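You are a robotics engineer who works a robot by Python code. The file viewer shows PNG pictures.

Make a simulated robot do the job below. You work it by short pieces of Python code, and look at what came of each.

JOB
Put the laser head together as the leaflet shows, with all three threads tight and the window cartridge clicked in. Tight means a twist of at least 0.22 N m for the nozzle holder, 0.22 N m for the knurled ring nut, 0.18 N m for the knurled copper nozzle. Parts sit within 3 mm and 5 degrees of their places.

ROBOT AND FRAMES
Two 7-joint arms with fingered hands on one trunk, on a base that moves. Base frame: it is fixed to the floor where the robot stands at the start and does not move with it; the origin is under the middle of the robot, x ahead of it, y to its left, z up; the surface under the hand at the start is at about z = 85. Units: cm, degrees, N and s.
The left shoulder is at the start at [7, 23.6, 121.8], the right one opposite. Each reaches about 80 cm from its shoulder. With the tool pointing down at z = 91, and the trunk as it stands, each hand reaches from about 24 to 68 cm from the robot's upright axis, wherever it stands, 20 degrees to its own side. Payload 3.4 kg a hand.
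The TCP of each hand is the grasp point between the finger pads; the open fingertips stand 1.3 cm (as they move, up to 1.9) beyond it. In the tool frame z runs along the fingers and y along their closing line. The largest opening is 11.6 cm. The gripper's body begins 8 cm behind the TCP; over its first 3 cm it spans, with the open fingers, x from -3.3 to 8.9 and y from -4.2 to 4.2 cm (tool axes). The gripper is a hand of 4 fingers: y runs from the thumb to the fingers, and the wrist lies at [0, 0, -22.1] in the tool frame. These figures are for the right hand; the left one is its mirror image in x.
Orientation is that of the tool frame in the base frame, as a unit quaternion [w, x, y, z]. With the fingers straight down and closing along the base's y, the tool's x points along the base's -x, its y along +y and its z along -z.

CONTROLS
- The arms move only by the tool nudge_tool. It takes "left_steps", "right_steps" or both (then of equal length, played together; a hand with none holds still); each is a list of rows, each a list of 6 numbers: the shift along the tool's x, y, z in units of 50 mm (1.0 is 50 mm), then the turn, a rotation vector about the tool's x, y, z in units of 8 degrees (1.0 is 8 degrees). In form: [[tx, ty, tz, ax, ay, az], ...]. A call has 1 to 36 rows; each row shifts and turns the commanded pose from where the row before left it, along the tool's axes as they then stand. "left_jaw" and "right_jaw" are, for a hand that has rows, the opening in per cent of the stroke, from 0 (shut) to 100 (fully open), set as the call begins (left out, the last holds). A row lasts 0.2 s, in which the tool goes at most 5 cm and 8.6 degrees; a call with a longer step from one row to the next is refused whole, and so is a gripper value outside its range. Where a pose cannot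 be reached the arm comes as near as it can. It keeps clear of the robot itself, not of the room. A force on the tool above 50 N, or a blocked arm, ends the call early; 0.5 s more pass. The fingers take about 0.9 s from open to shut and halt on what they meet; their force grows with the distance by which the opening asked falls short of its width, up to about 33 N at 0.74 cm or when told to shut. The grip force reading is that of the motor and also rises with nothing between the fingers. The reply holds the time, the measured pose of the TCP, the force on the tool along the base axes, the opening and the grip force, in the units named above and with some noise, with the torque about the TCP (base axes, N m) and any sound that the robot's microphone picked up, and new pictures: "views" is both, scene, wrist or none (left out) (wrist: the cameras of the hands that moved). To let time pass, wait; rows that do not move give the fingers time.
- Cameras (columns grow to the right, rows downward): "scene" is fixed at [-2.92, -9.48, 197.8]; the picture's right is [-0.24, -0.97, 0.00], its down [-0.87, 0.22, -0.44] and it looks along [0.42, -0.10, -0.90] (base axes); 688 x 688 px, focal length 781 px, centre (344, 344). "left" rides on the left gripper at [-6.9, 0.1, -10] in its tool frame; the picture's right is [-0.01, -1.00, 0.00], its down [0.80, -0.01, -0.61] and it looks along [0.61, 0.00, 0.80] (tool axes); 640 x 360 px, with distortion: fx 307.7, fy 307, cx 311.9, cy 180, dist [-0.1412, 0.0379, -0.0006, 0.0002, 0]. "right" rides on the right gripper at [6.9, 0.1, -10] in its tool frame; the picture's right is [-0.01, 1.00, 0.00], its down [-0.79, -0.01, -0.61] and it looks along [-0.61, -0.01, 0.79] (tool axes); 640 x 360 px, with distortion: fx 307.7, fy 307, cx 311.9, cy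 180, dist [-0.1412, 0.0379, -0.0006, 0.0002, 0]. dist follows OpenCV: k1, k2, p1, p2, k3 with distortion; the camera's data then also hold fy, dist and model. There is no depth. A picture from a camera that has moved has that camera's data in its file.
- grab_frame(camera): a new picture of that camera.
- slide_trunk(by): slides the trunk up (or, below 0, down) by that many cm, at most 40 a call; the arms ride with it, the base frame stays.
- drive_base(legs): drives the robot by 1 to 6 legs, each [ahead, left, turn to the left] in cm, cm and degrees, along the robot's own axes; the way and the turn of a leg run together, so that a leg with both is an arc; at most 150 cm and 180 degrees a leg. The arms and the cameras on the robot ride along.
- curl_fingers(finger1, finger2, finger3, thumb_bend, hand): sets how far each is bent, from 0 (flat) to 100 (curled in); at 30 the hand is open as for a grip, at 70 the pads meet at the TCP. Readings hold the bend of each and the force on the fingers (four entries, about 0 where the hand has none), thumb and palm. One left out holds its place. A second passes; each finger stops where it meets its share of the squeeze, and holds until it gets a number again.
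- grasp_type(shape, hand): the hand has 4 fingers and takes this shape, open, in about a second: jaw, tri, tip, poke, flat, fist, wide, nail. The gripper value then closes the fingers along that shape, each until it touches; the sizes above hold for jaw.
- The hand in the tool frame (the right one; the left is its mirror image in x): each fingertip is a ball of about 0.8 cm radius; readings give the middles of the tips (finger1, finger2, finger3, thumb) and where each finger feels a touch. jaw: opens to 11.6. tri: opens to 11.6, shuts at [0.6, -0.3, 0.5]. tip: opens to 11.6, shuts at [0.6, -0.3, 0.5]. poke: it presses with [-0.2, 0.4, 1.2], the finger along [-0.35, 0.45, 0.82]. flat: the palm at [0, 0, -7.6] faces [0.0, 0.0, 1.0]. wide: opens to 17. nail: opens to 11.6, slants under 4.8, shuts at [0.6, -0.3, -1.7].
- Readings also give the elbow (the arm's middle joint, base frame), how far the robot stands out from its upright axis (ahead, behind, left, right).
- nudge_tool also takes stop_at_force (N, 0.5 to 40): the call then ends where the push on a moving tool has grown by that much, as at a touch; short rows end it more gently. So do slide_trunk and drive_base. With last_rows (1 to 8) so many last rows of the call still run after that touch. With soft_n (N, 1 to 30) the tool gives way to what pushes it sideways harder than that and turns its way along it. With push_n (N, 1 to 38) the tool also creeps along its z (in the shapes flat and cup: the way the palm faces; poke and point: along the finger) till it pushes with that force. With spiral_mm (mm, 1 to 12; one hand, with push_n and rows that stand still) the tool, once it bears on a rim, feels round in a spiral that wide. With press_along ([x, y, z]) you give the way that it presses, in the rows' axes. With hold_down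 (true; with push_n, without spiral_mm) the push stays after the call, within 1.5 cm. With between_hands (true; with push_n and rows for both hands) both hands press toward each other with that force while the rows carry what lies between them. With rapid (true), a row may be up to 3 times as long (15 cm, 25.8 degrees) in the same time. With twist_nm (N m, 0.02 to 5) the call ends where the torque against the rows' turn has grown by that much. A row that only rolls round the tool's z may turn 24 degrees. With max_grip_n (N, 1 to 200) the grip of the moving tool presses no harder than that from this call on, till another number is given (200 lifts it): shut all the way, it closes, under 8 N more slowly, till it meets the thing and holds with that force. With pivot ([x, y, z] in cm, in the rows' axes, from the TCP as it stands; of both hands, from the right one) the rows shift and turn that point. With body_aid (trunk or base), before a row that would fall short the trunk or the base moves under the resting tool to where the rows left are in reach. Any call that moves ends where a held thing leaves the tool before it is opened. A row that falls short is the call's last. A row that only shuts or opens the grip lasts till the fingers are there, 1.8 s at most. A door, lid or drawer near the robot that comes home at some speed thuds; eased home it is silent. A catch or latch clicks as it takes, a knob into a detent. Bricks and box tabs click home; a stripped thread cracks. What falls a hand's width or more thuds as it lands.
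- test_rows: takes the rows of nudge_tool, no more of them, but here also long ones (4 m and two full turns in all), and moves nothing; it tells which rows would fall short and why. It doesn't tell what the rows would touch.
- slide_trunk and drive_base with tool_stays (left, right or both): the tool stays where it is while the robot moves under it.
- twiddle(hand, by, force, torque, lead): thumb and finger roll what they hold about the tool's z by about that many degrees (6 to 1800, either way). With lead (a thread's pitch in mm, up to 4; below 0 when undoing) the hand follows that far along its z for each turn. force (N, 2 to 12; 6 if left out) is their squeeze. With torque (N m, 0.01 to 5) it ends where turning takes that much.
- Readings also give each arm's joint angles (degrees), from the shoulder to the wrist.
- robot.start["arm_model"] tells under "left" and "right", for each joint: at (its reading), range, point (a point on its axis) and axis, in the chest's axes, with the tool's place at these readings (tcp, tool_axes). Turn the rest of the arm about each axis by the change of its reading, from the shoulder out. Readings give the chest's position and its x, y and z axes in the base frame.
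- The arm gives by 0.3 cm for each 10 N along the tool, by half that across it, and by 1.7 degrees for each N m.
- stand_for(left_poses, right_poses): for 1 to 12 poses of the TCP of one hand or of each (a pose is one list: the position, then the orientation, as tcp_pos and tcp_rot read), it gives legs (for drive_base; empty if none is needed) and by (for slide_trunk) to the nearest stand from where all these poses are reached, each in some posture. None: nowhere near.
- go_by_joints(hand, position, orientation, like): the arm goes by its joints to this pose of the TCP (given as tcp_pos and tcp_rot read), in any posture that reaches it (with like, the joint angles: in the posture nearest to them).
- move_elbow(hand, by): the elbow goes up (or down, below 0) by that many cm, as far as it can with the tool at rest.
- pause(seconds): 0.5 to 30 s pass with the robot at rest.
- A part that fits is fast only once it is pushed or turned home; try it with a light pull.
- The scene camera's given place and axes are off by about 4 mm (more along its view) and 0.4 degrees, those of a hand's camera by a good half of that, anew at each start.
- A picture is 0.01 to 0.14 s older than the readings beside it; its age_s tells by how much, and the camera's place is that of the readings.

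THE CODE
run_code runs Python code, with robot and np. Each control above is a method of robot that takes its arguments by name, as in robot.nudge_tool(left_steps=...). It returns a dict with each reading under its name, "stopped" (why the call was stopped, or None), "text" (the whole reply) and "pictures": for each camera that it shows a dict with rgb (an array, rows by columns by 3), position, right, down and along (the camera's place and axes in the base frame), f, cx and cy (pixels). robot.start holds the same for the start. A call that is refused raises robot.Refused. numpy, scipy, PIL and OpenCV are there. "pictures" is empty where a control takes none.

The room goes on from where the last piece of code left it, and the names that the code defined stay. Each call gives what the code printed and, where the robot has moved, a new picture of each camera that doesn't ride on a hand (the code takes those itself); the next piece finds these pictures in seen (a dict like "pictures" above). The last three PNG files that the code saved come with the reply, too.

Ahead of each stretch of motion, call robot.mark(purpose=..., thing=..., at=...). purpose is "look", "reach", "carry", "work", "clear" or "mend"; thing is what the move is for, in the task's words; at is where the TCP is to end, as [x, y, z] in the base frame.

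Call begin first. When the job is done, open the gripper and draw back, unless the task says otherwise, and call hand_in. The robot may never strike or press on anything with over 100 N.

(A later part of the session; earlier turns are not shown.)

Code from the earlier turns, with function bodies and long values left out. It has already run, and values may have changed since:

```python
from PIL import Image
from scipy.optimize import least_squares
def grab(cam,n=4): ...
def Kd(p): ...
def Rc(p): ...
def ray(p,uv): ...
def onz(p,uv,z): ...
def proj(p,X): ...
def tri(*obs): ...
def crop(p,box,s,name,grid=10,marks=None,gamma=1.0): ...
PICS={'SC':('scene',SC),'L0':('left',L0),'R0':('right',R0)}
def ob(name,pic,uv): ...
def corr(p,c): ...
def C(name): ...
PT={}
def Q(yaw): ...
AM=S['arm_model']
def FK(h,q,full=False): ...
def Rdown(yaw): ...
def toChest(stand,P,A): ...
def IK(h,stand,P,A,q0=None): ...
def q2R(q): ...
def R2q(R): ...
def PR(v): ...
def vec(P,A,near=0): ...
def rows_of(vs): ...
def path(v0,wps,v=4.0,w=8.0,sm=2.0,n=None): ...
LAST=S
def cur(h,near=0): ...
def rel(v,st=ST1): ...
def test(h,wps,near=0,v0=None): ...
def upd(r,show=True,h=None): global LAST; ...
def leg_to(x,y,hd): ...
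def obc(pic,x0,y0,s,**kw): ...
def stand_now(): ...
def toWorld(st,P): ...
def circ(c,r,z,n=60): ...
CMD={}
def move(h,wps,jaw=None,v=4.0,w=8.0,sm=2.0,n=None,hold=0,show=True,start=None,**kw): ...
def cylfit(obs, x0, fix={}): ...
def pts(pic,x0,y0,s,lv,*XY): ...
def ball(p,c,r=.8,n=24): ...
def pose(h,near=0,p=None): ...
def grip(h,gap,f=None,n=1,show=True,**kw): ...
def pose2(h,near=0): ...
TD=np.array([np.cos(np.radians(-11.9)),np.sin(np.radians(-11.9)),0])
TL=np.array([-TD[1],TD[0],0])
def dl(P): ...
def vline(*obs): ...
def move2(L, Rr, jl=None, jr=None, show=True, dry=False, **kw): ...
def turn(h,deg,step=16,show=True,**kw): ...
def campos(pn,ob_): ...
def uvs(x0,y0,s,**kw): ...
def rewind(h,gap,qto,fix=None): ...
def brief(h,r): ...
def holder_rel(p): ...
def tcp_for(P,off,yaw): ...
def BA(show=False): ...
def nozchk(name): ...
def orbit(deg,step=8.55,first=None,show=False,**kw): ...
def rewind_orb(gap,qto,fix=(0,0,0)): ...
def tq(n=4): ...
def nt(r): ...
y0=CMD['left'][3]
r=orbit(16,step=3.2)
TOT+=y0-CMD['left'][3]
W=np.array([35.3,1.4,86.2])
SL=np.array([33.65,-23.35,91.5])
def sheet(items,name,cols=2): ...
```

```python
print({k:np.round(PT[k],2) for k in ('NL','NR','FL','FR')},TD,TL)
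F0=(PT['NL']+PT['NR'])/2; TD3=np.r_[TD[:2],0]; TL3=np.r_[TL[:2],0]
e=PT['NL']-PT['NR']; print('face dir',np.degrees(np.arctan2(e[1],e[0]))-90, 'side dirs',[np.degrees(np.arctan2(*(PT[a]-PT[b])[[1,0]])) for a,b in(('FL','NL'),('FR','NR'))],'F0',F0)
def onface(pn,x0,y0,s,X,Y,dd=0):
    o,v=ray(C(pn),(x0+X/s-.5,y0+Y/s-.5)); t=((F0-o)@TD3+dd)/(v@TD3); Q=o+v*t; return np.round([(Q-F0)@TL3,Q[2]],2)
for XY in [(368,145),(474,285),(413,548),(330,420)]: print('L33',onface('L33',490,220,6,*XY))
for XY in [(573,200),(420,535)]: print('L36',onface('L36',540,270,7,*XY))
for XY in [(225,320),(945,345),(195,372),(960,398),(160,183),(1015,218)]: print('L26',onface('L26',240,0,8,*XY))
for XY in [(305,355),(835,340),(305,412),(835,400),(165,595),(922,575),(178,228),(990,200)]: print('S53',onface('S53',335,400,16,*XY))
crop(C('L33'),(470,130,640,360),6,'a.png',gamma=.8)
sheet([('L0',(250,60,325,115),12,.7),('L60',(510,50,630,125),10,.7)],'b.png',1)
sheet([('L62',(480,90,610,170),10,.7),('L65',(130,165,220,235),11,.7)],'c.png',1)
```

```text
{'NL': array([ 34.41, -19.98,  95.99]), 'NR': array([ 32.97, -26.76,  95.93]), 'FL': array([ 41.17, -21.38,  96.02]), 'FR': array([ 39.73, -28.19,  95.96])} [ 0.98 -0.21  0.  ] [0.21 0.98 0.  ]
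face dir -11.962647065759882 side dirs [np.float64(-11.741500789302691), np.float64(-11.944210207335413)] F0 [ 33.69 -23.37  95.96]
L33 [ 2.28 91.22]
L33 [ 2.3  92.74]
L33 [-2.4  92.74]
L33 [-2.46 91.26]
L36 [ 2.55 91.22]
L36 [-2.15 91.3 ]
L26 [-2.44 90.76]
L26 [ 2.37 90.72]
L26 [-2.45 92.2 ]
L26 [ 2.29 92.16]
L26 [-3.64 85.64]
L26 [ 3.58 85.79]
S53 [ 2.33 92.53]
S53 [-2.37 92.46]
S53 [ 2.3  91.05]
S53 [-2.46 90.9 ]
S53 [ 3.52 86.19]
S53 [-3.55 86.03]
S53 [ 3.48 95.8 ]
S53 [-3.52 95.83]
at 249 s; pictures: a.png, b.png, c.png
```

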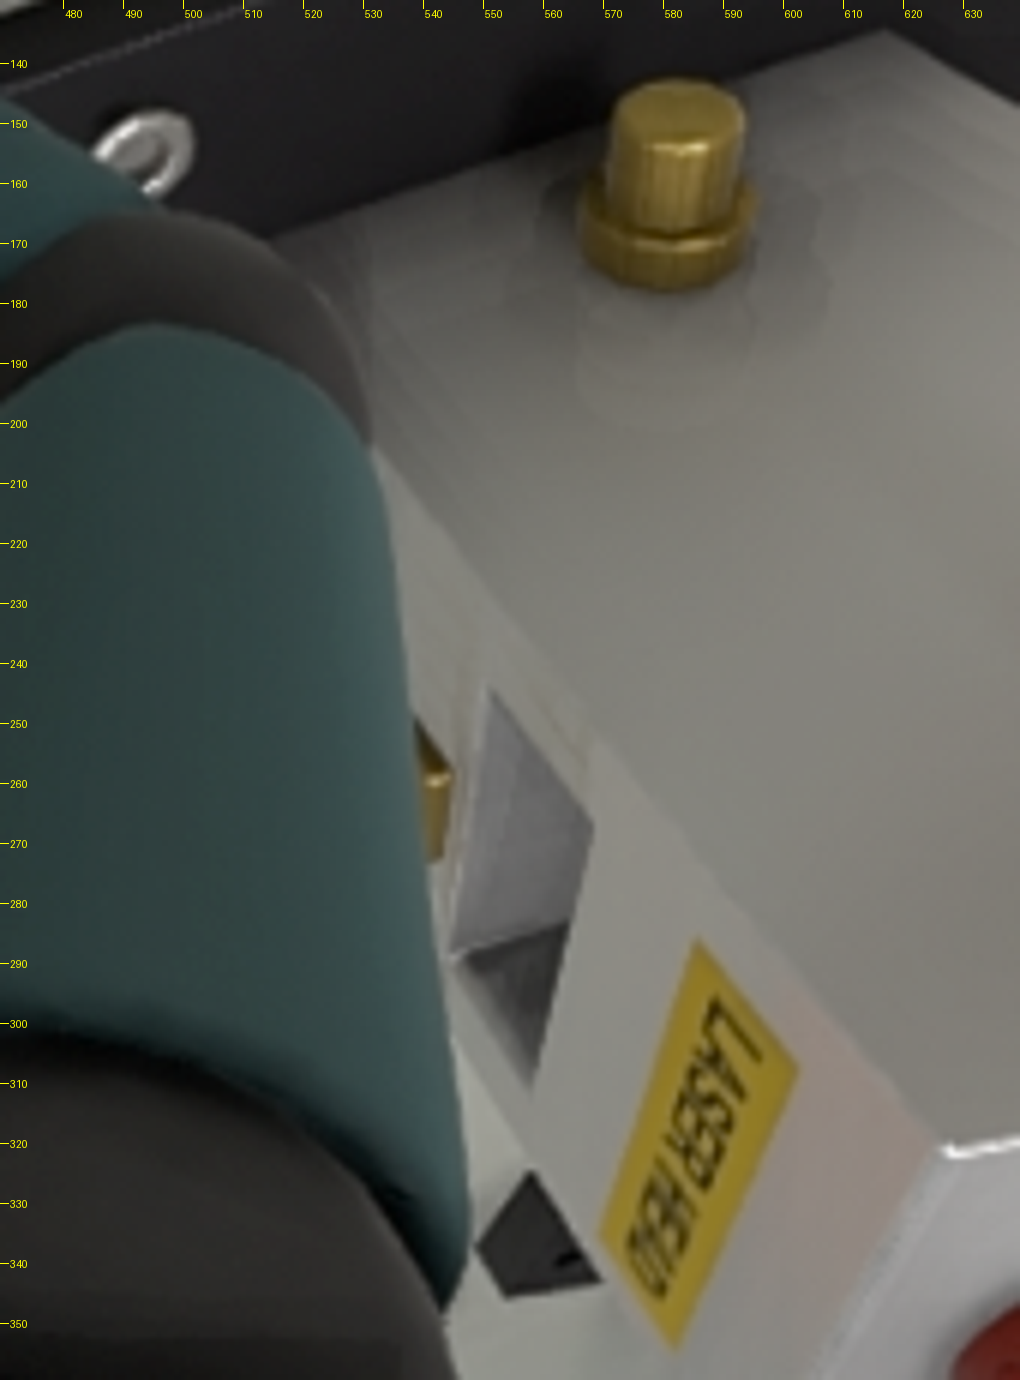

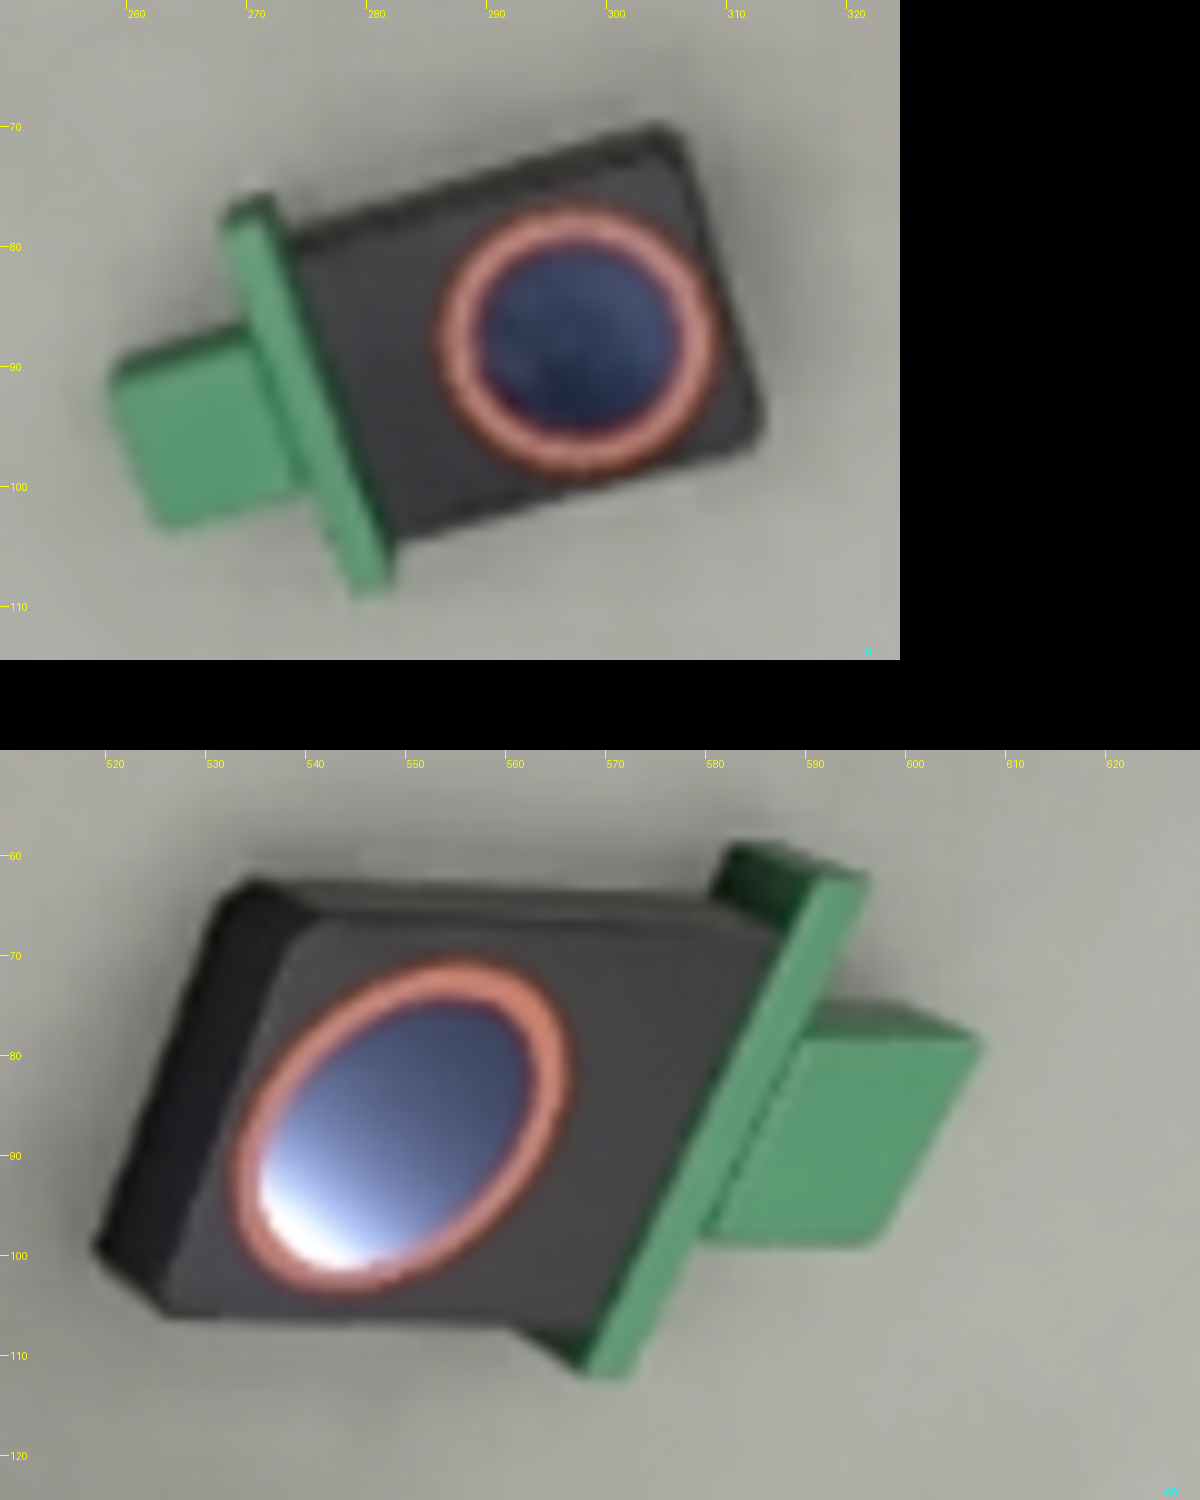

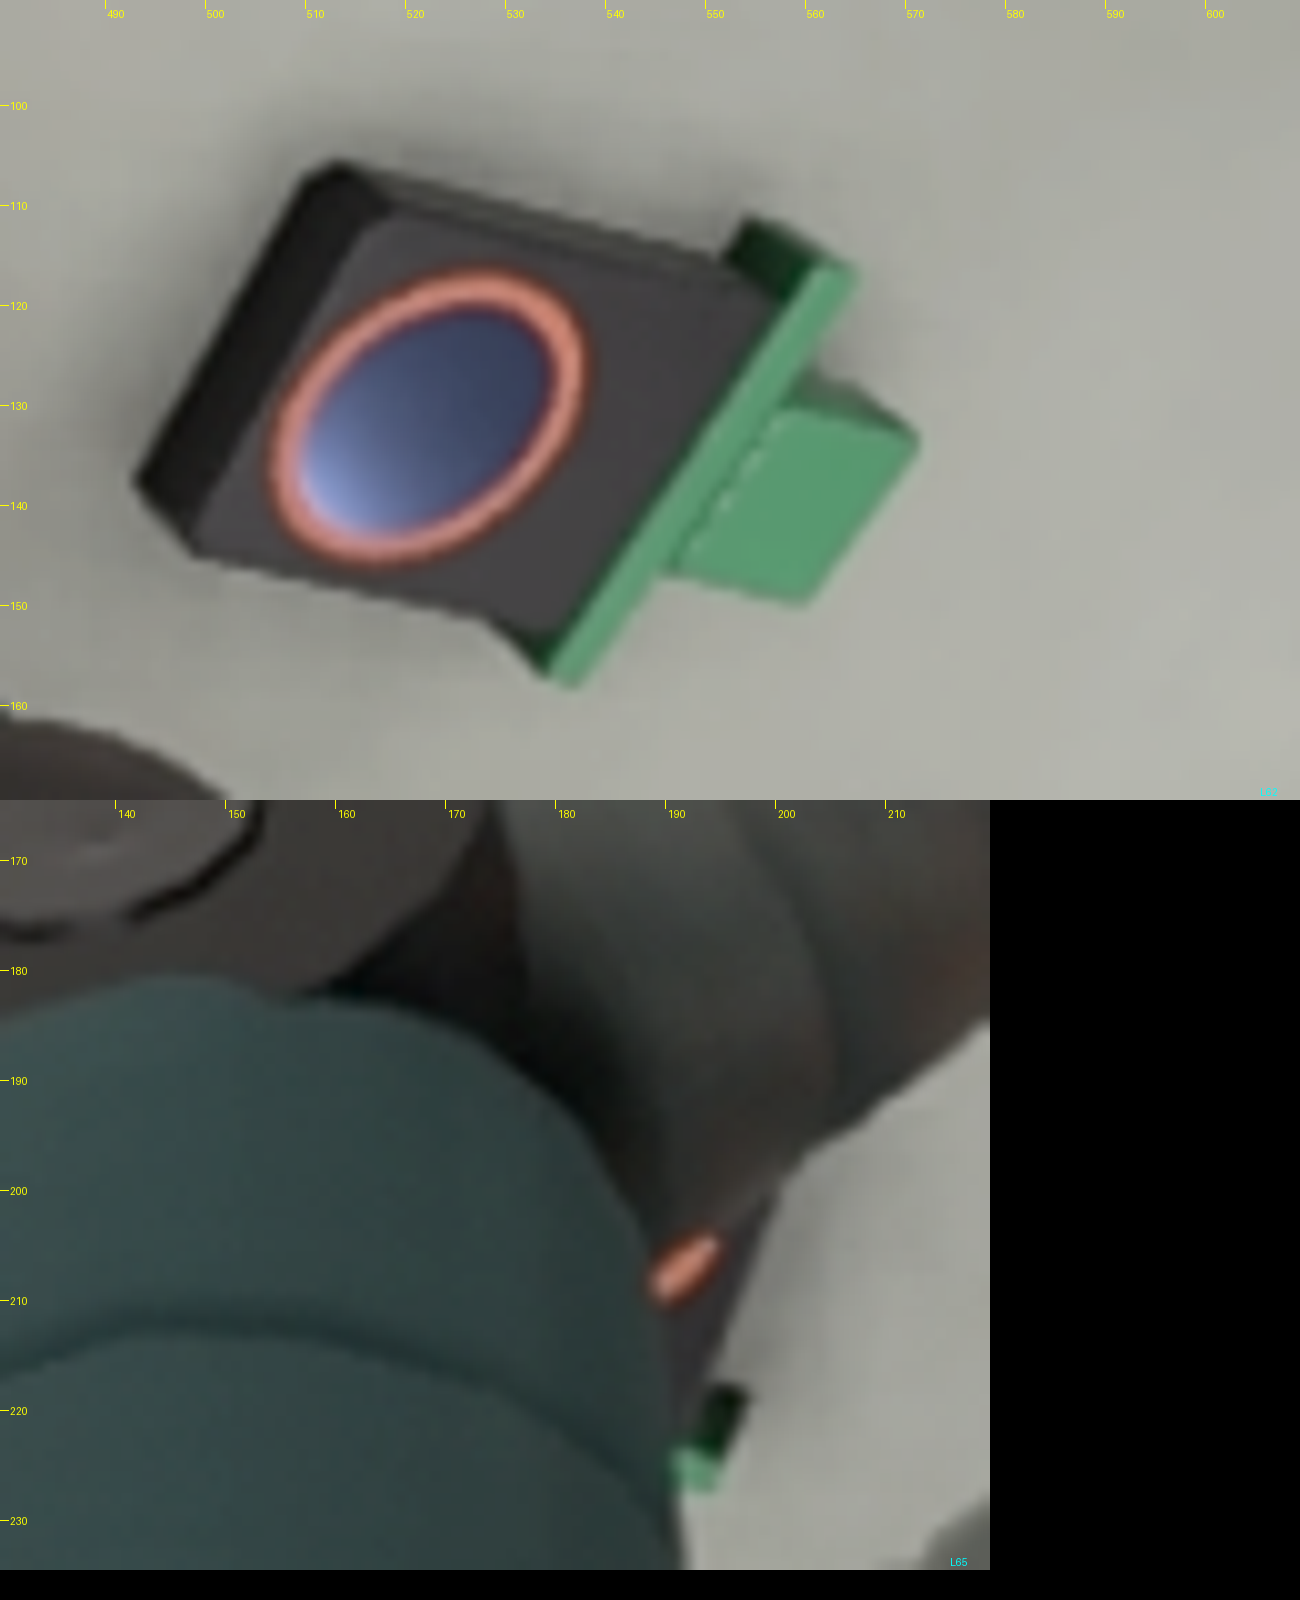

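```python
def uvc(x0,y0,s,X,Y): return (x0+X/s-.5,y0+Y/s-.5)
def cpt(d,k):
    part,lv,sd=k
    u={'tab':-d['tf']-d['lt'],'fo':-d['tf'],'fi':0,'ch':d['L']-d['c'],'nose':d['L']}[part]
    w={'tab':d['wt'],'fo':d['wf'],'fi':d['wf'],'ch':d['wb'],'nose':d['wb']-d['c2']}[part]*sd/2
    z={'tab':(d['zt0'],d['zt1']),'fo':(d['zf0'],d['zf1']),'fi':(d['zf0'],d['zf1']),'ch':(d['zb0'],d['zb1']),'nose':(d['zb0'],d['zb1'])}[part][lv]
    a=np.radians(d['a']); return np.array([d['x']+u*np.cos(a)-w*np.sin(a),d['y']+u*np.sin(a)+w*np.cos(a),85.05+z])
CO=[]
def addc(pn,x0,y0,s,lst):
    for k,X,Y in lst: CO.append((pn,k,uvc(x0,y0,s,X,Y)))
addc('L60',510,50,10,[(('tab',1,-1),987,294),(('tab',1,1),878,496),(('tab',0,-1),903,252),(('fo',1,-1),872,130),(('fi',1,-1),820,126),(('fi',0,-1),733,93),(('fo',0,-1),780,93),(('fi',1,1),585,628),(('fo',1,1),628,630),(('ch',1,-1),322,172),(('ch',0,-1),255,128),(('ch',1,1),166,566),(('nose',0,1),92,495),(('nose',0,-1),220,150),(('nose',1,-1),292,195)])
addc('L62',480,90,10,[(('tab',1,-1),923,438),(('tab',1,1),805,606),(('tab',0,-1),852,383),(('fo',1,-1),860,272),(('fi',1,-1),818,262),(('fi',0,-1),747,215),(('fi',1,1),545,680),(('fo',1,1),580,690),(('ch',1,-1),392,215),(('ch',0,-1),338,160),(('ch',1,1),195,556),(('nose',0,1),132,480),(('nose',0,-1),303,178),(('nose',1,-1),363,235)])
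addc('L0',250,60,12,[(('tab',1,1),108,382),(('tab',1,-1),160,535),(('fo',1,1),218,232),(('fi',1,1),258,220),(('fo',1,-1),354,603),(('fi',1,-1),394,593),(('ch',1,-1),748,455),(('nose',1,-1),768,425),(('ch',0,1),660,122),(('fi',0,1),272,190)])
addc('S65',150,435,14,[(('tab',1,1),138,608),(('tab',1,-1),238,795),(('fo',1,1),278,368),(('fi',1,1),322,342),(('ch',1,1),820,140),(('nose',1,1),853,160),(('ch',0,-1),1020,525)])
D0=dict(x=34.2,y=4.6,a=-70,tf=.5,lt=2,L=5.5,c=.3,c2=.4,wt=2.2,wf=5.2,wb=4.2,zt0=0,zt1=1.2,zf0=0,zf1=1.6,zb0=0,zb1=1.2)
def cfit(fixk=('zf0',)):
    keys=[k for k in D0 if k not in fixk]; pn=sorted({o[0] for o in CO})
    def f(x):
        d=dict(D0);d.update(zip(keys,x)); ex=x[len(keys):].reshape(-1,3); r=[ex.ravel()/0.1]
        for p,k,uv in CO: r.append((proj(C(p),cpt(d,k)+ex[pn.index(p)])[0]-uv)/.5)
        return np.concatenate(r)
    s=least_squares(f,[D0[k] for k in keys]+[0]*(3*len(pn)),loss='soft_l1'); sd=np.sqrt(np.diag(np.linalg.pinv(s.jac.T@s.jac)))
    print({k:(round(float(v),2),round(float(e),2)) for k,v,e in zip(keys,s.x,sd)},pn,np.round(s.x[len(keys):],2),np.round(np.abs(s.fun).max(),1),round(s.cost,1)); d=dict(D0);d.update(zip(keys,s.x)); return d
CD=cfit()
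print('NL in L33',onface('L33',470,130,6,943,1152), proj(C('L33'),PT['NL']),uvc(470,130,6,943,1152))
for XY in [(697,938),(800,1072),(597,1238),(675,1352)]: print('label L33',onface('L33',470,130,6,*XY))
```

```text
{'x': (34.46, 0.06), 'y': (4.62, 0.07), 'a': (-73.99, 0.18), 'tf': (0.56, 0.04), 'lt': (2.28, 0.05), 'L': (5.65, 0.05), 'c': (0.26, 0.04), 'c2': (0.54, 0.07), 'wt': (2.29, 0.04), 'wf': (5.55, 0.03), 'wb': (4.36, 0.05), 'zt0': (-0.0, 0.09), 'zt1': (1.25, 0.07), 'zf1': (1.3, 0.05), 'zb0': (0.06, 0.08), 'zb1': (1.33, 0.07)} ['L0', 'L60', 'L62', 'S65'] [-0.02  0.03  0.02  0.05  0.04 -0.01 -0.   -0.04 -0.03 -0.02 -0.02 -0.  ] 1.2 11.3
NL in L33 [ 3.4  96.01] [[626.82 320.16]] (626.6666666666666, 321.5)
label L33 [ 2.55 93.96]
label L33 [ 2.53 95.04]
label L33 [-3.17 93.94]
label L33 [-3.06 95.03]
at 249 s; pictures: none, as the robot has not moved
```

```python
def cart_tcp(origin,head,tilt,ug=-1.9,zg=0.9):
    # TCP pose for far-pair pinch at u=ug, zg above the cartridge's underside; origin=[x,y,z of underside]
    a=np.radians(head); u=np.array([np.cos(a),np.sin(a),0]); w=np.array([-np.sin(a),np.cos(a),0])
    t=-tilt*w   # tips lean forward, wrist back
    v=np.r_[0,0,0,head+180,t[0],t[1]]; P,A=PR(v)
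    v[:3]=np.array(origin)+ug*u+[0,0,zg]-A@np.array([1.9,0,0.45]); return v
vp=cart_tcp([CD['x'],CD['y'],85.05],-74,5); print(vp,PR(vp)[1])
vh=cart_tcp([F0[0],F0[1],91.3],-11.9,5); vs=cart_tcp([*(F0-6.7*TD3)[:2],91.3],-11.9,5); print(vh,vs)
q0=np.array(LAST['left_joint angles'])
for st in [stand_now(),(-2.5,-13.4,-18.8,122),(-3.5,-18.2,-18.8,122),(-4.5,-23,-18.8,122),(-0.45,-3.5,-30,122),(-2.5,-13.4,-28,122),(-0.45,-3.5,-18.8,112),(-0.45,-3.5,-18.8,130)]:
    print(st)
    for nm,v,qq in(('pick',vp,77),('start',vs,165),('home',vh,165),('start-',vs,-165),('home-',vh,-165)):
        q=q0.copy();q[6]=qq
        if nm=='pick': q[:6]=[70,79,-92,110,-101,71]
        s,e=IK('left',st,*PR(v),q); print('  ',nm,np.round(s),round(e,2))
pl=lambda v:[float(x) for x in np.r_[PR(v)[0],R2q(PR(v)[1])]]
print(robot.stand_for(left_poses=[pl(vp),pl(vs),pl(vh)])['text'])
```

```text
[ 33.4    8.3   86.23 106.    -4.81  -1.38] [[ 0.27 -0.96  0.02]
 [-0.96 -0.28 -0.08]
 [ 0.09 -0.   -1.  ]]
[ 29.94 -22.58  92.48 168.1   -1.03  -4.89] [ 23.38 -21.2   92.48 168.1   -1.03  -4.89]
(-0.39, -3.68, -18.8, 121.83)
   pick [  59.   77.  -93.  141. -121.   71.  103.] 0.57
   start [  27.   -3.  -66.  107. -157.  112.  169.] 5.48
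   home [  41.   -3.  -64.   97. -146.  112.  169.] 2.65
   start- [  84.   -2. -100.  107. -103.   85. -152.] 0.0
   home- [  85.    2.  -99.   99. -101.   84. -164.] 0.0
(-2.5, -13.4, -18.8, 122)
   pick [  64.  100.  -99.  140. -115.   60.   80.] 0.0
   start [  23.   20.  -61.  131. -150.  112.  169.] 5.36
   home [  37.   19.  -60.  119. -138.  112.  169.] 2.82
   start- [  84.   18. -101.  129. -107.   86. -151.] 0.0
   home- [  85.   22. -100.  120. -105.   84. -164.] 0.0
(-3.5, -18.2, -18.8, 122)
   pick [  64.  107. -100.  136. -109.   57.   67.] 0.0
   start [  21.   31.  -57.  140. -145.  112.  169.] 4.39
   home [  35.   29.  -58.  128. -135.  112.  169.] 2.02
   start- [  84.   29. -103.  138. -110.   86. -153.] 0.0
   home- [  85.   33. -101.  128. -107.   83. -167.] 0.0
(-4.5, -23, -18.8, 122)
   pick [  65.  112. -100.  130. -102.   55.   54.] 0.0
   start [  23.   38.  -54.  141. -138.  112.  169.] 3.54
   home [  33.   38.  -54.  135. -131.  112.  169.] 0.7
   start- [  74.   41.  -96.  141. -113.   92. -162.] 1.67
   home- [  98.   42. -114.  135. -104.   73. -169.] 0.0
(-0.45, -3.5, -30, 122)
   pick [  43.   91.  -83.  141. -120.   62.  102.] 3.43
   start [  18.    6.  -56.  118. -161.  112.  169.] 6.87
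   home [  31.    8.  -55.  109. -151.  112.  169.] 4.7
   start- [  84.    9. -100.  116. -104.   86. -144.] 0.0
   home- [  84.   15.  -99.  110. -103.   85. -156.] 0.0
(-2.5, -13.4, -28, 122)
   pick [  56.  114. -100.  141. -113.   50.   77.] 1.24
   start [   9.   27.  -52.  140. -157.  112.  169.] 5.95
   home [  26.   28.  -50.  129. -142.  112.  169.] 4.0
   start- [  83.   28. -102.  136. -109.   87. -144.] 0.0
   home- [  84.   34. -100.  128. -107.   84. -158.] 0.0
(-0.45, -3.5, -18.8, 112)
   pick [ 64.  76. -73. 141. -97.  86.  99.] 3.48
   start [ 159.  -20. -122.  109.  -17.   42.  169.] 0.45
   home [ 146.  -16. -128.  100.  -30.   48.  169.] 0.0
   start- [  94.   -2.  -88.  109.  -90.   93. -153.] 0.0
   home- [  93.    2.  -88.  100.  -91.   93. -165.] 0.0
(-0.45, -3.5, -18.8, 130)
   pick [  53.   70. -101.  130. -134.   62.  106.] 0.0
   start [  24.   -4.  -68.  100. -161.  111.  169.] 1.43
   home [  34.   -3.  -67.   92. -154.  106.  169.] 0.0
   start- [  76.   -4. -108.  101. -112.   78. -153.] 0.0
   home- [  77.   -1. -106.   92. -109.   76. -165.] 0.0
legs: []
by: 0.0
at 249 s; pictures: scene
```

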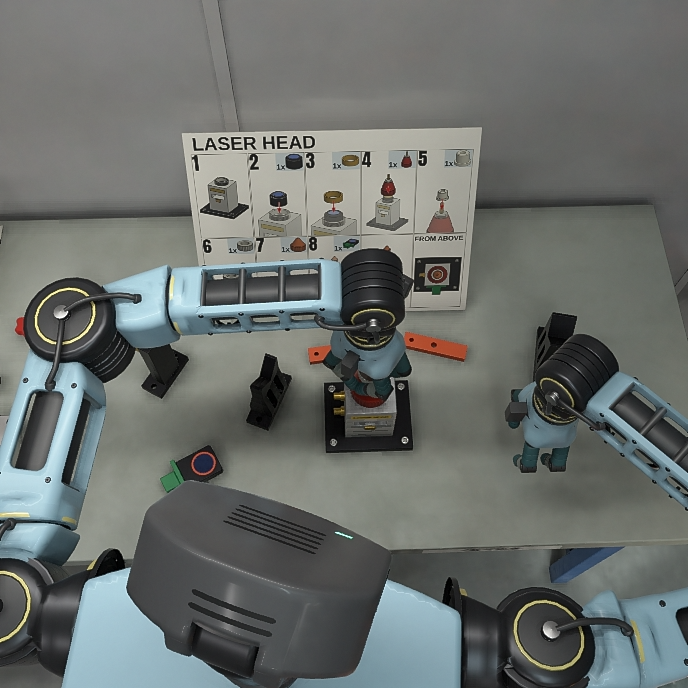

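```python
rg=np.array(AM['left']['range'])
def elb(st,q):
    return None
res=[]
for bk in (8,14,20,26):
  for rt in (0,8,16):
    for hd in (-18.8,-5):
      for cz in (122,128):
        c=np.array([-0.39,-3.68])-bk*TD[:2]-rt*TL[:2]; st=(c[0],c[1],hd,cz); out=[]
        for nm,v,q in(('pick',vp,[70,70,-92,110,-101,71,60]),('start',vs,[75,20,-90,100,-100,85,160]),('home',vh,[75,20,-90,90,-100,85,150])):
            s,e=IK('left',st,*PR(v),np.array(q,float)); out.append((np.round(s),round(e,1)))
        if all(o[1]<.3 for o in out): print(bk,rt,hd,cz,out[0][0],out[1][0],out[2][0])
```

```text
8 0 -18.8 128 [  60.   66.  -95.  119. -119.   64.   95.] [  37.   -3.  -66.   93. -151.  108.  169.] [  54.   -0.  -74.   80. -133.   96.  169.]
8 0 -5 122 [  69.   48.  -92.  114. -110.   75.   89.] [  53.  -17.  -75.   82. -136.  106.  169.] [  78.  -17.  -92.   66. -106.   86.  167.]
8 0 -5 128 [  63.   45.  -94.  107. -116.   69.   87.] [  51.  -15.  -81.   78. -136.   97.  169.] [  71.  -19.  -96.   60. -110.   80.  165.]
8 8 -18.8 128 [  61.   78.  -98.  118. -114.   57.   81.] [  34.   13.  -64.  110. -147.  109.  169.] [  51.   16.  -73.   97. -131.   97.  169.]
8 8 -5 122 [  70.   61.  -92.  114. -106.   71.   76.] [  51.   -1.  -72.  100. -133.  110.  169.] [  78.    0.  -91.   86. -107.   87.  169.]
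8 8 -5 128 [  64.   57.  -95.  107. -111.   65.   75.] [  50.    2.  -80.   96. -135.  100.  169.] [  72.   -1.  -95.   81. -112.   82.  168.]
8 16 -18.8 128 [  62.   88.  -99.  113. -105.   52.   64.] [  34.   31.  -63.  123. -140.  105.  169.] [  55.   34.  -77.  110. -124.   92.  169.]
8 16 -5 122 [  70.   70.  -92.  109. -101.   69.   61.] [  54.   17.  -73.  114. -126.  107.  169.] [  78.   16.  -91.   99. -107.   87.  167.]
8 16 -5 128 [  64.   65.  -95.  102. -105.   61.   61.] [  54.   19.  -82.  110. -129.   96.  169.] [  72.   15.  -95.   95. -113.   81.  165.]
14 0 -18.8 122 [  69.   63.  -91.  113. -107.   71.   87.] [  54.   -2.  -66.   86. -135.  107.  169.] [  79.   -0.  -90.   70. -105.   86.  167.]
14 0 -18.8 128 [  63.   59.  -94.  106. -112.   64.   87.] [  52.   -0.  -73.   81. -136.   98.  169.] [  73.   -2.  -93.   65. -109.   80.  166.]
14 8 -18.8 122 [  69.   75.  -92.  112. -102.   67.   74.] [  51.   14.  -64.  103. -131.  109.  169.] [  78.   17.  -89.   88. -106.   86.  169.]
14 8 -18.8 128 [  63.   70.  -95.  105. -107.   59.   74.] [  49.   16.  -71.   99. -133.   99.  169.] [  73.   16.  -93.   84. -111.   80.  167.]
14 8 -5 122 [  71.   51.  -91.   98. -102.   72.   70.] [  73.    1.  -87.   87. -112.   91.  169.] [  79.   -5.  -90.   68. -105.   85.  157.]
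14 8 -5 128 [  66.   47.  -93.   92. -106.   65.   68.] [  72.   -0.  -96.   83. -112.   82.  169.] [  73.   -7.  -94.   63. -109.   79.  155.]
14 16 -18.8 122 [ 69.  84. -92. 107. -97.  64.  59.] [  53.   32.  -66.  116. -123.  104.  169.] [  78.   33.  -89.  101. -106.   85.  165.]
14 16 -18.8 128 [ 63.  78. -96. 100. -99.  56.  59.] [  52.   34.  -75.  112. -126.   93.  169.] [  72.   31.  -92.   97. -111.   79.  165.]
14 16 -5 122 [ 71.  59. -90.  94. -98.  71.  56.] [  78.   17.  -91.  101. -107.   86.  168.] [  79.   11.  -90.   83. -105.   85.  156.]
14 16 -5 128 [  66.   55.  -92.   87. -100.   63.   55.] [  73.   16.  -96.   97. -113.   81.  167.] [  74.   10.  -94.   79. -109.   79.  155.]
20 0 -18.8 122 [  71.   55.  -90.   98. -102.   71.   79.] [  79.    0.  -90.   72. -105.   85.  169.] [  80.   -7.  -89.   48. -103.   83.  153.]
20 0 -18.8 128 [  65.   51.  -92.   91. -106.   64.   77.] [  74.   -1.  -94.   67. -109.   79.  167.] [  74.  -11.  -92.   40. -105.   76.  150.]
20 8 -18.8 122 [ 70.  66. -90.  97. -98.  69.  67.] [  75.   17.  -86.   90. -109.   89.  169.] [  80.   12.  -89.   71. -104.   84.  157.]
20 8 -18.8 128 [  65.   61.  -92.   90. -101.   61.   66.] [  73.   16.  -94.   85. -110.   80.  169.] [  74.   10.  -92.   66. -107.   78.  155.]
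20 8 -5 122 [ 73.  41. -90.  81. -99.  73.  61.] [  79.   -4.  -91.   70. -105.   84.  159.] [  80.  -16.  -90.   41. -102.   82.  141.]
20 8 -5 128 [  67.   37.  -91.   73. -101.   67.   59.] [  74.   -6.  -95.   65. -108.   79.  157.] [  73.  -20.  -91.   32. -107.   76.  137.]
20 16 -18.8 122 [ 70.  73. -90.  92. -94.  67.  54.] [  78.   33.  -90.  103. -106.   85.  167.] [  79.   28.  -88.   85. -104.   84.  155.]
20 16 -18.8 128 [ 64.  68. -92.  85. -95.  59.  52.] [  73.   32.  -94.   98. -111.   79.  166.] [  74.   26.  -91.   80. -108.   77.  154.]
20 16 -5 122 [ 73.  48. -89.  76. -95.  72.  49.] [  79.   12.  -91.   85. -105.   84.  157.] [  80.    3.  -89.   62. -103.   83.  143.]
20 16 -5 128 [ 67.  43. -90.  68. -97.  66.  46.] [  74.   10.  -95.   81. -109.   78.  156.] [  74.    0.  -92.   56. -106.   76.  141.]
26 8 -18.8 122 [ 72.  55. -88.  79. -95.  71.  59.] [  80.   13.  -89.   73. -104.   84.  158.] [  81.    2.  -88.   46. -101.   82.  142.]
26 8 -18.8 128 [ 66.  50. -90.  71. -96.  64.  56.] [  75.   11.  -93.   68. -107.   78.  157.] [  75.   -2.  -91.   37. -103.   75.  138.]
26 16 -18.8 122 [ 71.  61. -87.  73. -91.  70.  46.] [  79.   28.  -89.   87. -104.   84.  156.] [  80.   19.  -88.   64. -102.   82.  142.]
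26 16 -18.8 128 [ 65.  56. -88.  65. -91.  63.  43.] [  74.   26.  -92.   82. -108.   77.  155.] [  75.   16.  -90.   58. -104.   76.  141.]
26 16 -5 122 [ 74.  32. -87.  50. -93.  74.  38.] [  80.    4.  -90.   65. -103.   83.  145.] [ 81. -18. -88.  19. -99.  79. 120.]
at 249 s; pictures: none, as the robot has not moved
```

```python
robot.mark(purpose='clear',thing='knurled copper nozzle',at=[35.5,-22.4,109.5])
c0=CMD['left'].copy()
V=path(c0,[[c0[0],c0[1],107.2,c0[3],0,0],[c0[0]-0.8,c0[1]+0.6,109.6,c0[3]+14,0,0]],v=1.6,w=8,sm=1.0)
r=upd(robot.nudge_tool(left_steps=[[0.]*6]+rows_of(V),left_jaw=3.9/11.6*100),False); brief('left',r)
CMD['left']=V[-1].copy(); print(CMD['left'],cur('left',-30))
PICS['L66']=('left',grab('left',4)); crop(C('L66'),(200,0,420,200),5,'a.png',gamma=.8)
leg=leg_to(-23.1,-12.2,-7); print(leg)
if r['stopped'] is None and cur('left',-30)[2]>109:
    robot.mark(purpose='reach',thing='window cartridge',at=[33.4,8.2,86.3])
    r=upd(robot.drive_base(legs=[leg]))
    CMD['left']=cur('left',-20); CMD['right']=cur('right',90); print(CMD)
```

```text
F [-0.3, -0.5, 0.7] M [0.01, -0.03, -0.01] gap 3.95 ff [0.1, 0.1, 0.0, 0.0, 0.0, 0.1] q7 -19.3 clock 251.5 | None | ["left joints allow a turn about the tool's z of: [150.0, -230.0]"]
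[ 34.9  -22.02 109.6  -32.77   0.     0.  ] [ 35.02 -22.26 109.48 -33.35  -0.29  -0.15]
[-19.769697979969877, -13.386704703972937, 11.8]
clock: 253.4
left_tcp_pos: [15.83, -22.91, 109.35]
left_tcp_rot: [0.001, 0.185, 0.983, -0.002]
left_ft_force: [0.0, -0.4, 0.1]
left_moment: [-0.05, -0.01, -0.02]
left_finger_gap: 3.95
left_grip_force: 0.0
left_shape: tri
left_bend: [56.0, 57.0, 57.0, 56.0]
left_finger forces: [0.1, 0.1, 0.0, 0.1, 0.1, 0.0]
left_fingertips: [[-1.87, 2.82, 0.57], [1.89, 2.81, 0.51], [1.85, -2.7, 0.36], [-1.92, -2.7, 0.5]]
left_joint angles: [98.4, 5.8, -81.3, 89.6, -81.9, 99.3, -19.4]
left_elbow: [13.47, 7.32, 126.33]
right_tcp_pos: [9.78, -45.53, 96.87]
right_tcp_rot: [0.0, -0.704, 0.711, 0.0]
right_ft_force: [0.3, -0.9, -0.4]
right_moment: [0.0, -0.01, -0.02]
right_finger_gap: 3.58
right_grip_force: 0.0
right_shape: jaw
right_bend: [58.0, 57.0, 57.0, 57.0]
right_finger forces: [0.0, 0.0, 0.0, 0.0, 0.0, 0.0]
right_fingertips: [[1.88, 2.58, 0.51], [-1.92, 2.72, 0.5], [-1.89, -2.52, 0.56], [1.91, -2.6, 0.4]]
right_joint angles: [74.9, 80.7, -79.5, 129.4, -94.8, 87.9, 42.4]
right_elbow: [-14.89, -63.21, 120.35]
trunk travel left (down, up): [-72.4, 21.6]
robot x, y, heading: [-23.38, -12.13, -6.7]
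stands out: [49.6, 26.3, 30.0, 56.7]
chest position: [-22.62, -12.17, 121.83]
chest axes: [[0.9929, -0.1187, -0.0045], [0.1187, 0.9929, 0.0], [0.0045, -0.0005, 1.0]]
stops so far: 1
{'right': array([  9.78, -45.53,  96.87,  89.43,   0.  ,   0.  ]), 'left': array([ 15.83, -22.91, 109.35, -21.32,  -0.25,  -0.07])}
at 253 s; pictures: scene, a.png
```

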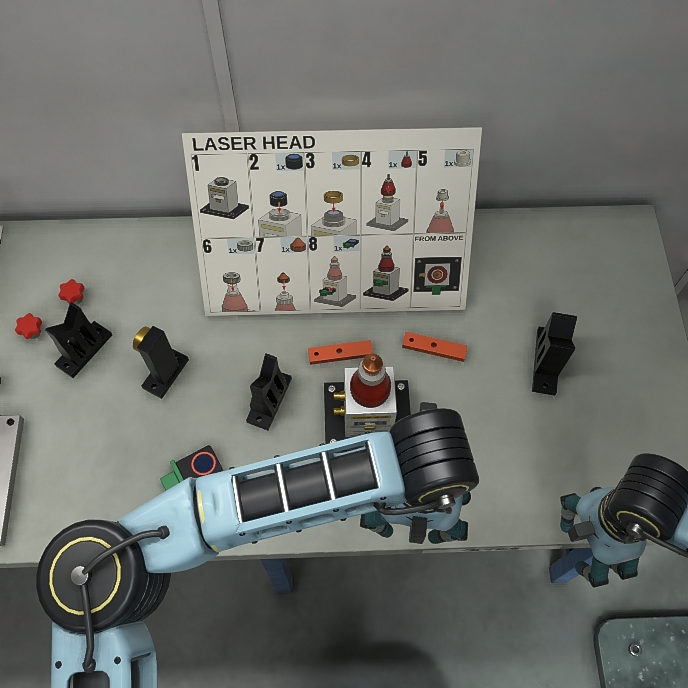

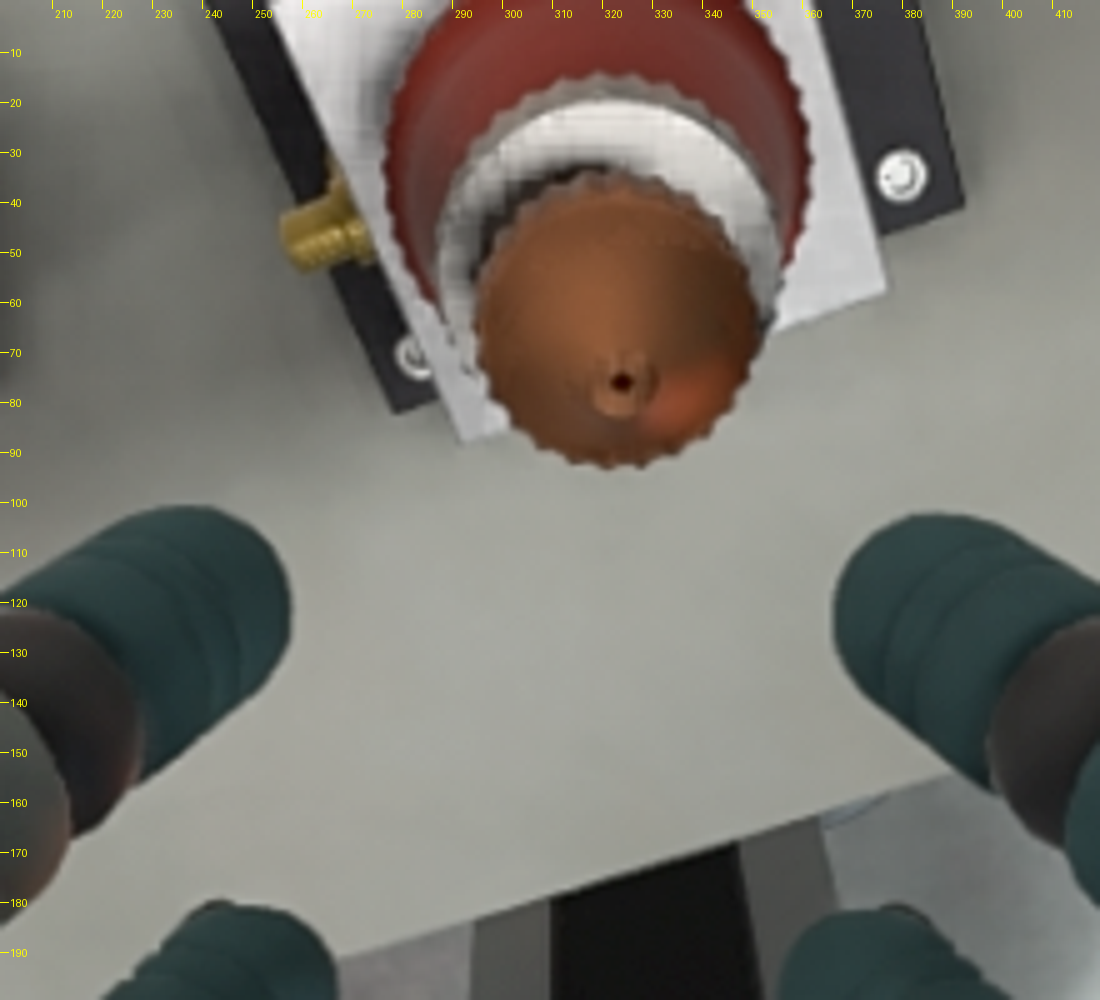

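```python
CMD['left'][4:]=0
vp=cart_tcp([CD['x'],CD['y'],85.05],-74,5,ug=-1.8); vh=cart_tcp([F0[0],F0[1],91.3],-11.9,5,ug=-1.8); vs=cart_tcp([*(F0-6.5*TD3)[:2],91.3],-11.9,5,ug=-1.8)
hov=vp+[0,0,3.0,0,0,0]
w1=np.array([31.2,5.0,96,92,-4,-1.2])
up=vp+[-1,0,7,0,0,0]; mid=np.array([23,-12,94,152,-2.5,-4])
print(test('left',[w1,hov,vp,up,mid,vs,vh],v0=CMD['left']))
print(test('left',[w1,hov,vp,up,mid,vs,vs+[0,0,0,6,0,0]],v0=CMD['left']))
```

```text
every row is in reach
left fingertips at the last pose, as now bent (base frame): [[27.5, -25.2, 92.0], [31.2, -25.9, 92.4], [32.3, -20.5, 92.4], [28.6, -19.7, 92.0]]
every row is in reach
left fingertips at the last pose, as now bent (base frame): [[21.4, -24.0, 92.0], [25.1, -24.4, 92.4], [25.7, -19.0, 92.4], [22.0, -18.5, 91.9]]
at 253 s; pictures: scene
```

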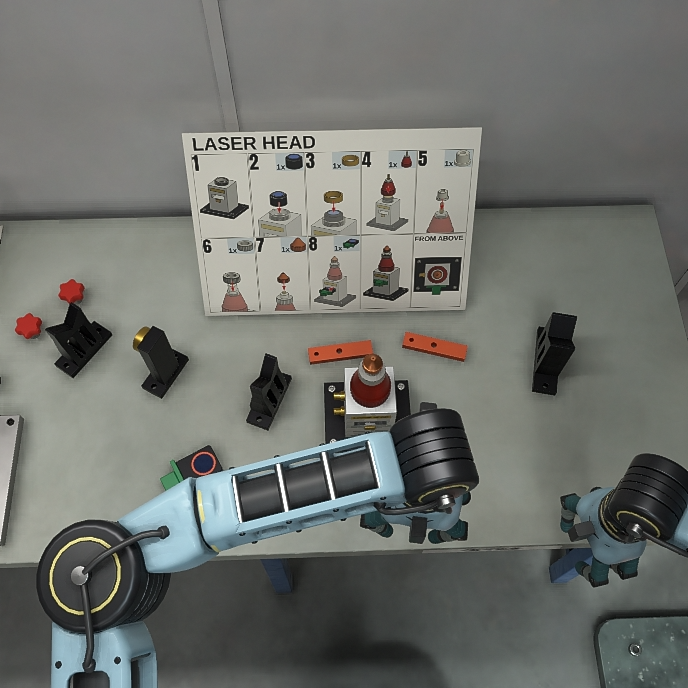

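```python
robot.mark(purpose='reach',thing='window cartridge',at=[float(x) for x in vp[:3]])
r=move('left',[w1,hov],v=[4,2.0],w=8.2,sm=2.5,hold=1,show=True)
PICS['L67']=('left',grab('left',6)); p=C('L67'); print(pose('left',106,PICS['L67'][1]))
def cmarks(d,ks=None):
    return np.array([cpt(d,(a,l,s)) for a in('tab','fo','fi','ch','nose') for l in(0,1) for s in(-1,1)])
Image.fromarray(p['rgb']).resize((1280,720),Image.BICUBIC).save('a.png')
crop(p,(230,90,400,280),7,'b.png',marks=proj(p,cmarks(CD)),gamma=.8)
```

```text
clock: 258.7
left_tcp_pos: [33.3, 8.14, 89.31]
left_tcp_rot: [0.025, 0.797, -0.602, 0.038]
left_ft_force: [0.0, 0.3, -0.4]
left_moment: [-0.01, 0.0, 0.01]
left_finger_gap: 3.95
left_grip_force: 0.0
left_shape: tri
left_bend: [56.0, 57.0, 57.0, 56.0]
left_finger forces: [0.0, 0.1, 0.1, 0.0, 0.0, 0.0]
left_fingertips: [[-1.87, 2.82, 0.57], [1.89, 2.81, 0.51], [1.85, -2.7, 0.36], [-1.92, -2.7, 0.5]]
left_joint angles: [76.5, 49.9, -89.8, 82.9, -94.9, 74.2, 55.7]
left_elbow: [8.02, 27.21, 117.84]
left joints allow a turn about the tool's z of: [220.0, -110.0]
robot x, y, heading: [-23.39, -12.14, -6.7]
stops so far: 1
rows 22 cmd [ 33.43   8.21  89.23 106.    -4.81  -1.38] meas [ 33.3    8.14  89.31 105.87  -4.91  -1.75]
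[ 33.27   8.21  89.15 105.8   -4.94  -1.83]
at 259 s; pictures: scene, a.png, b.png
```

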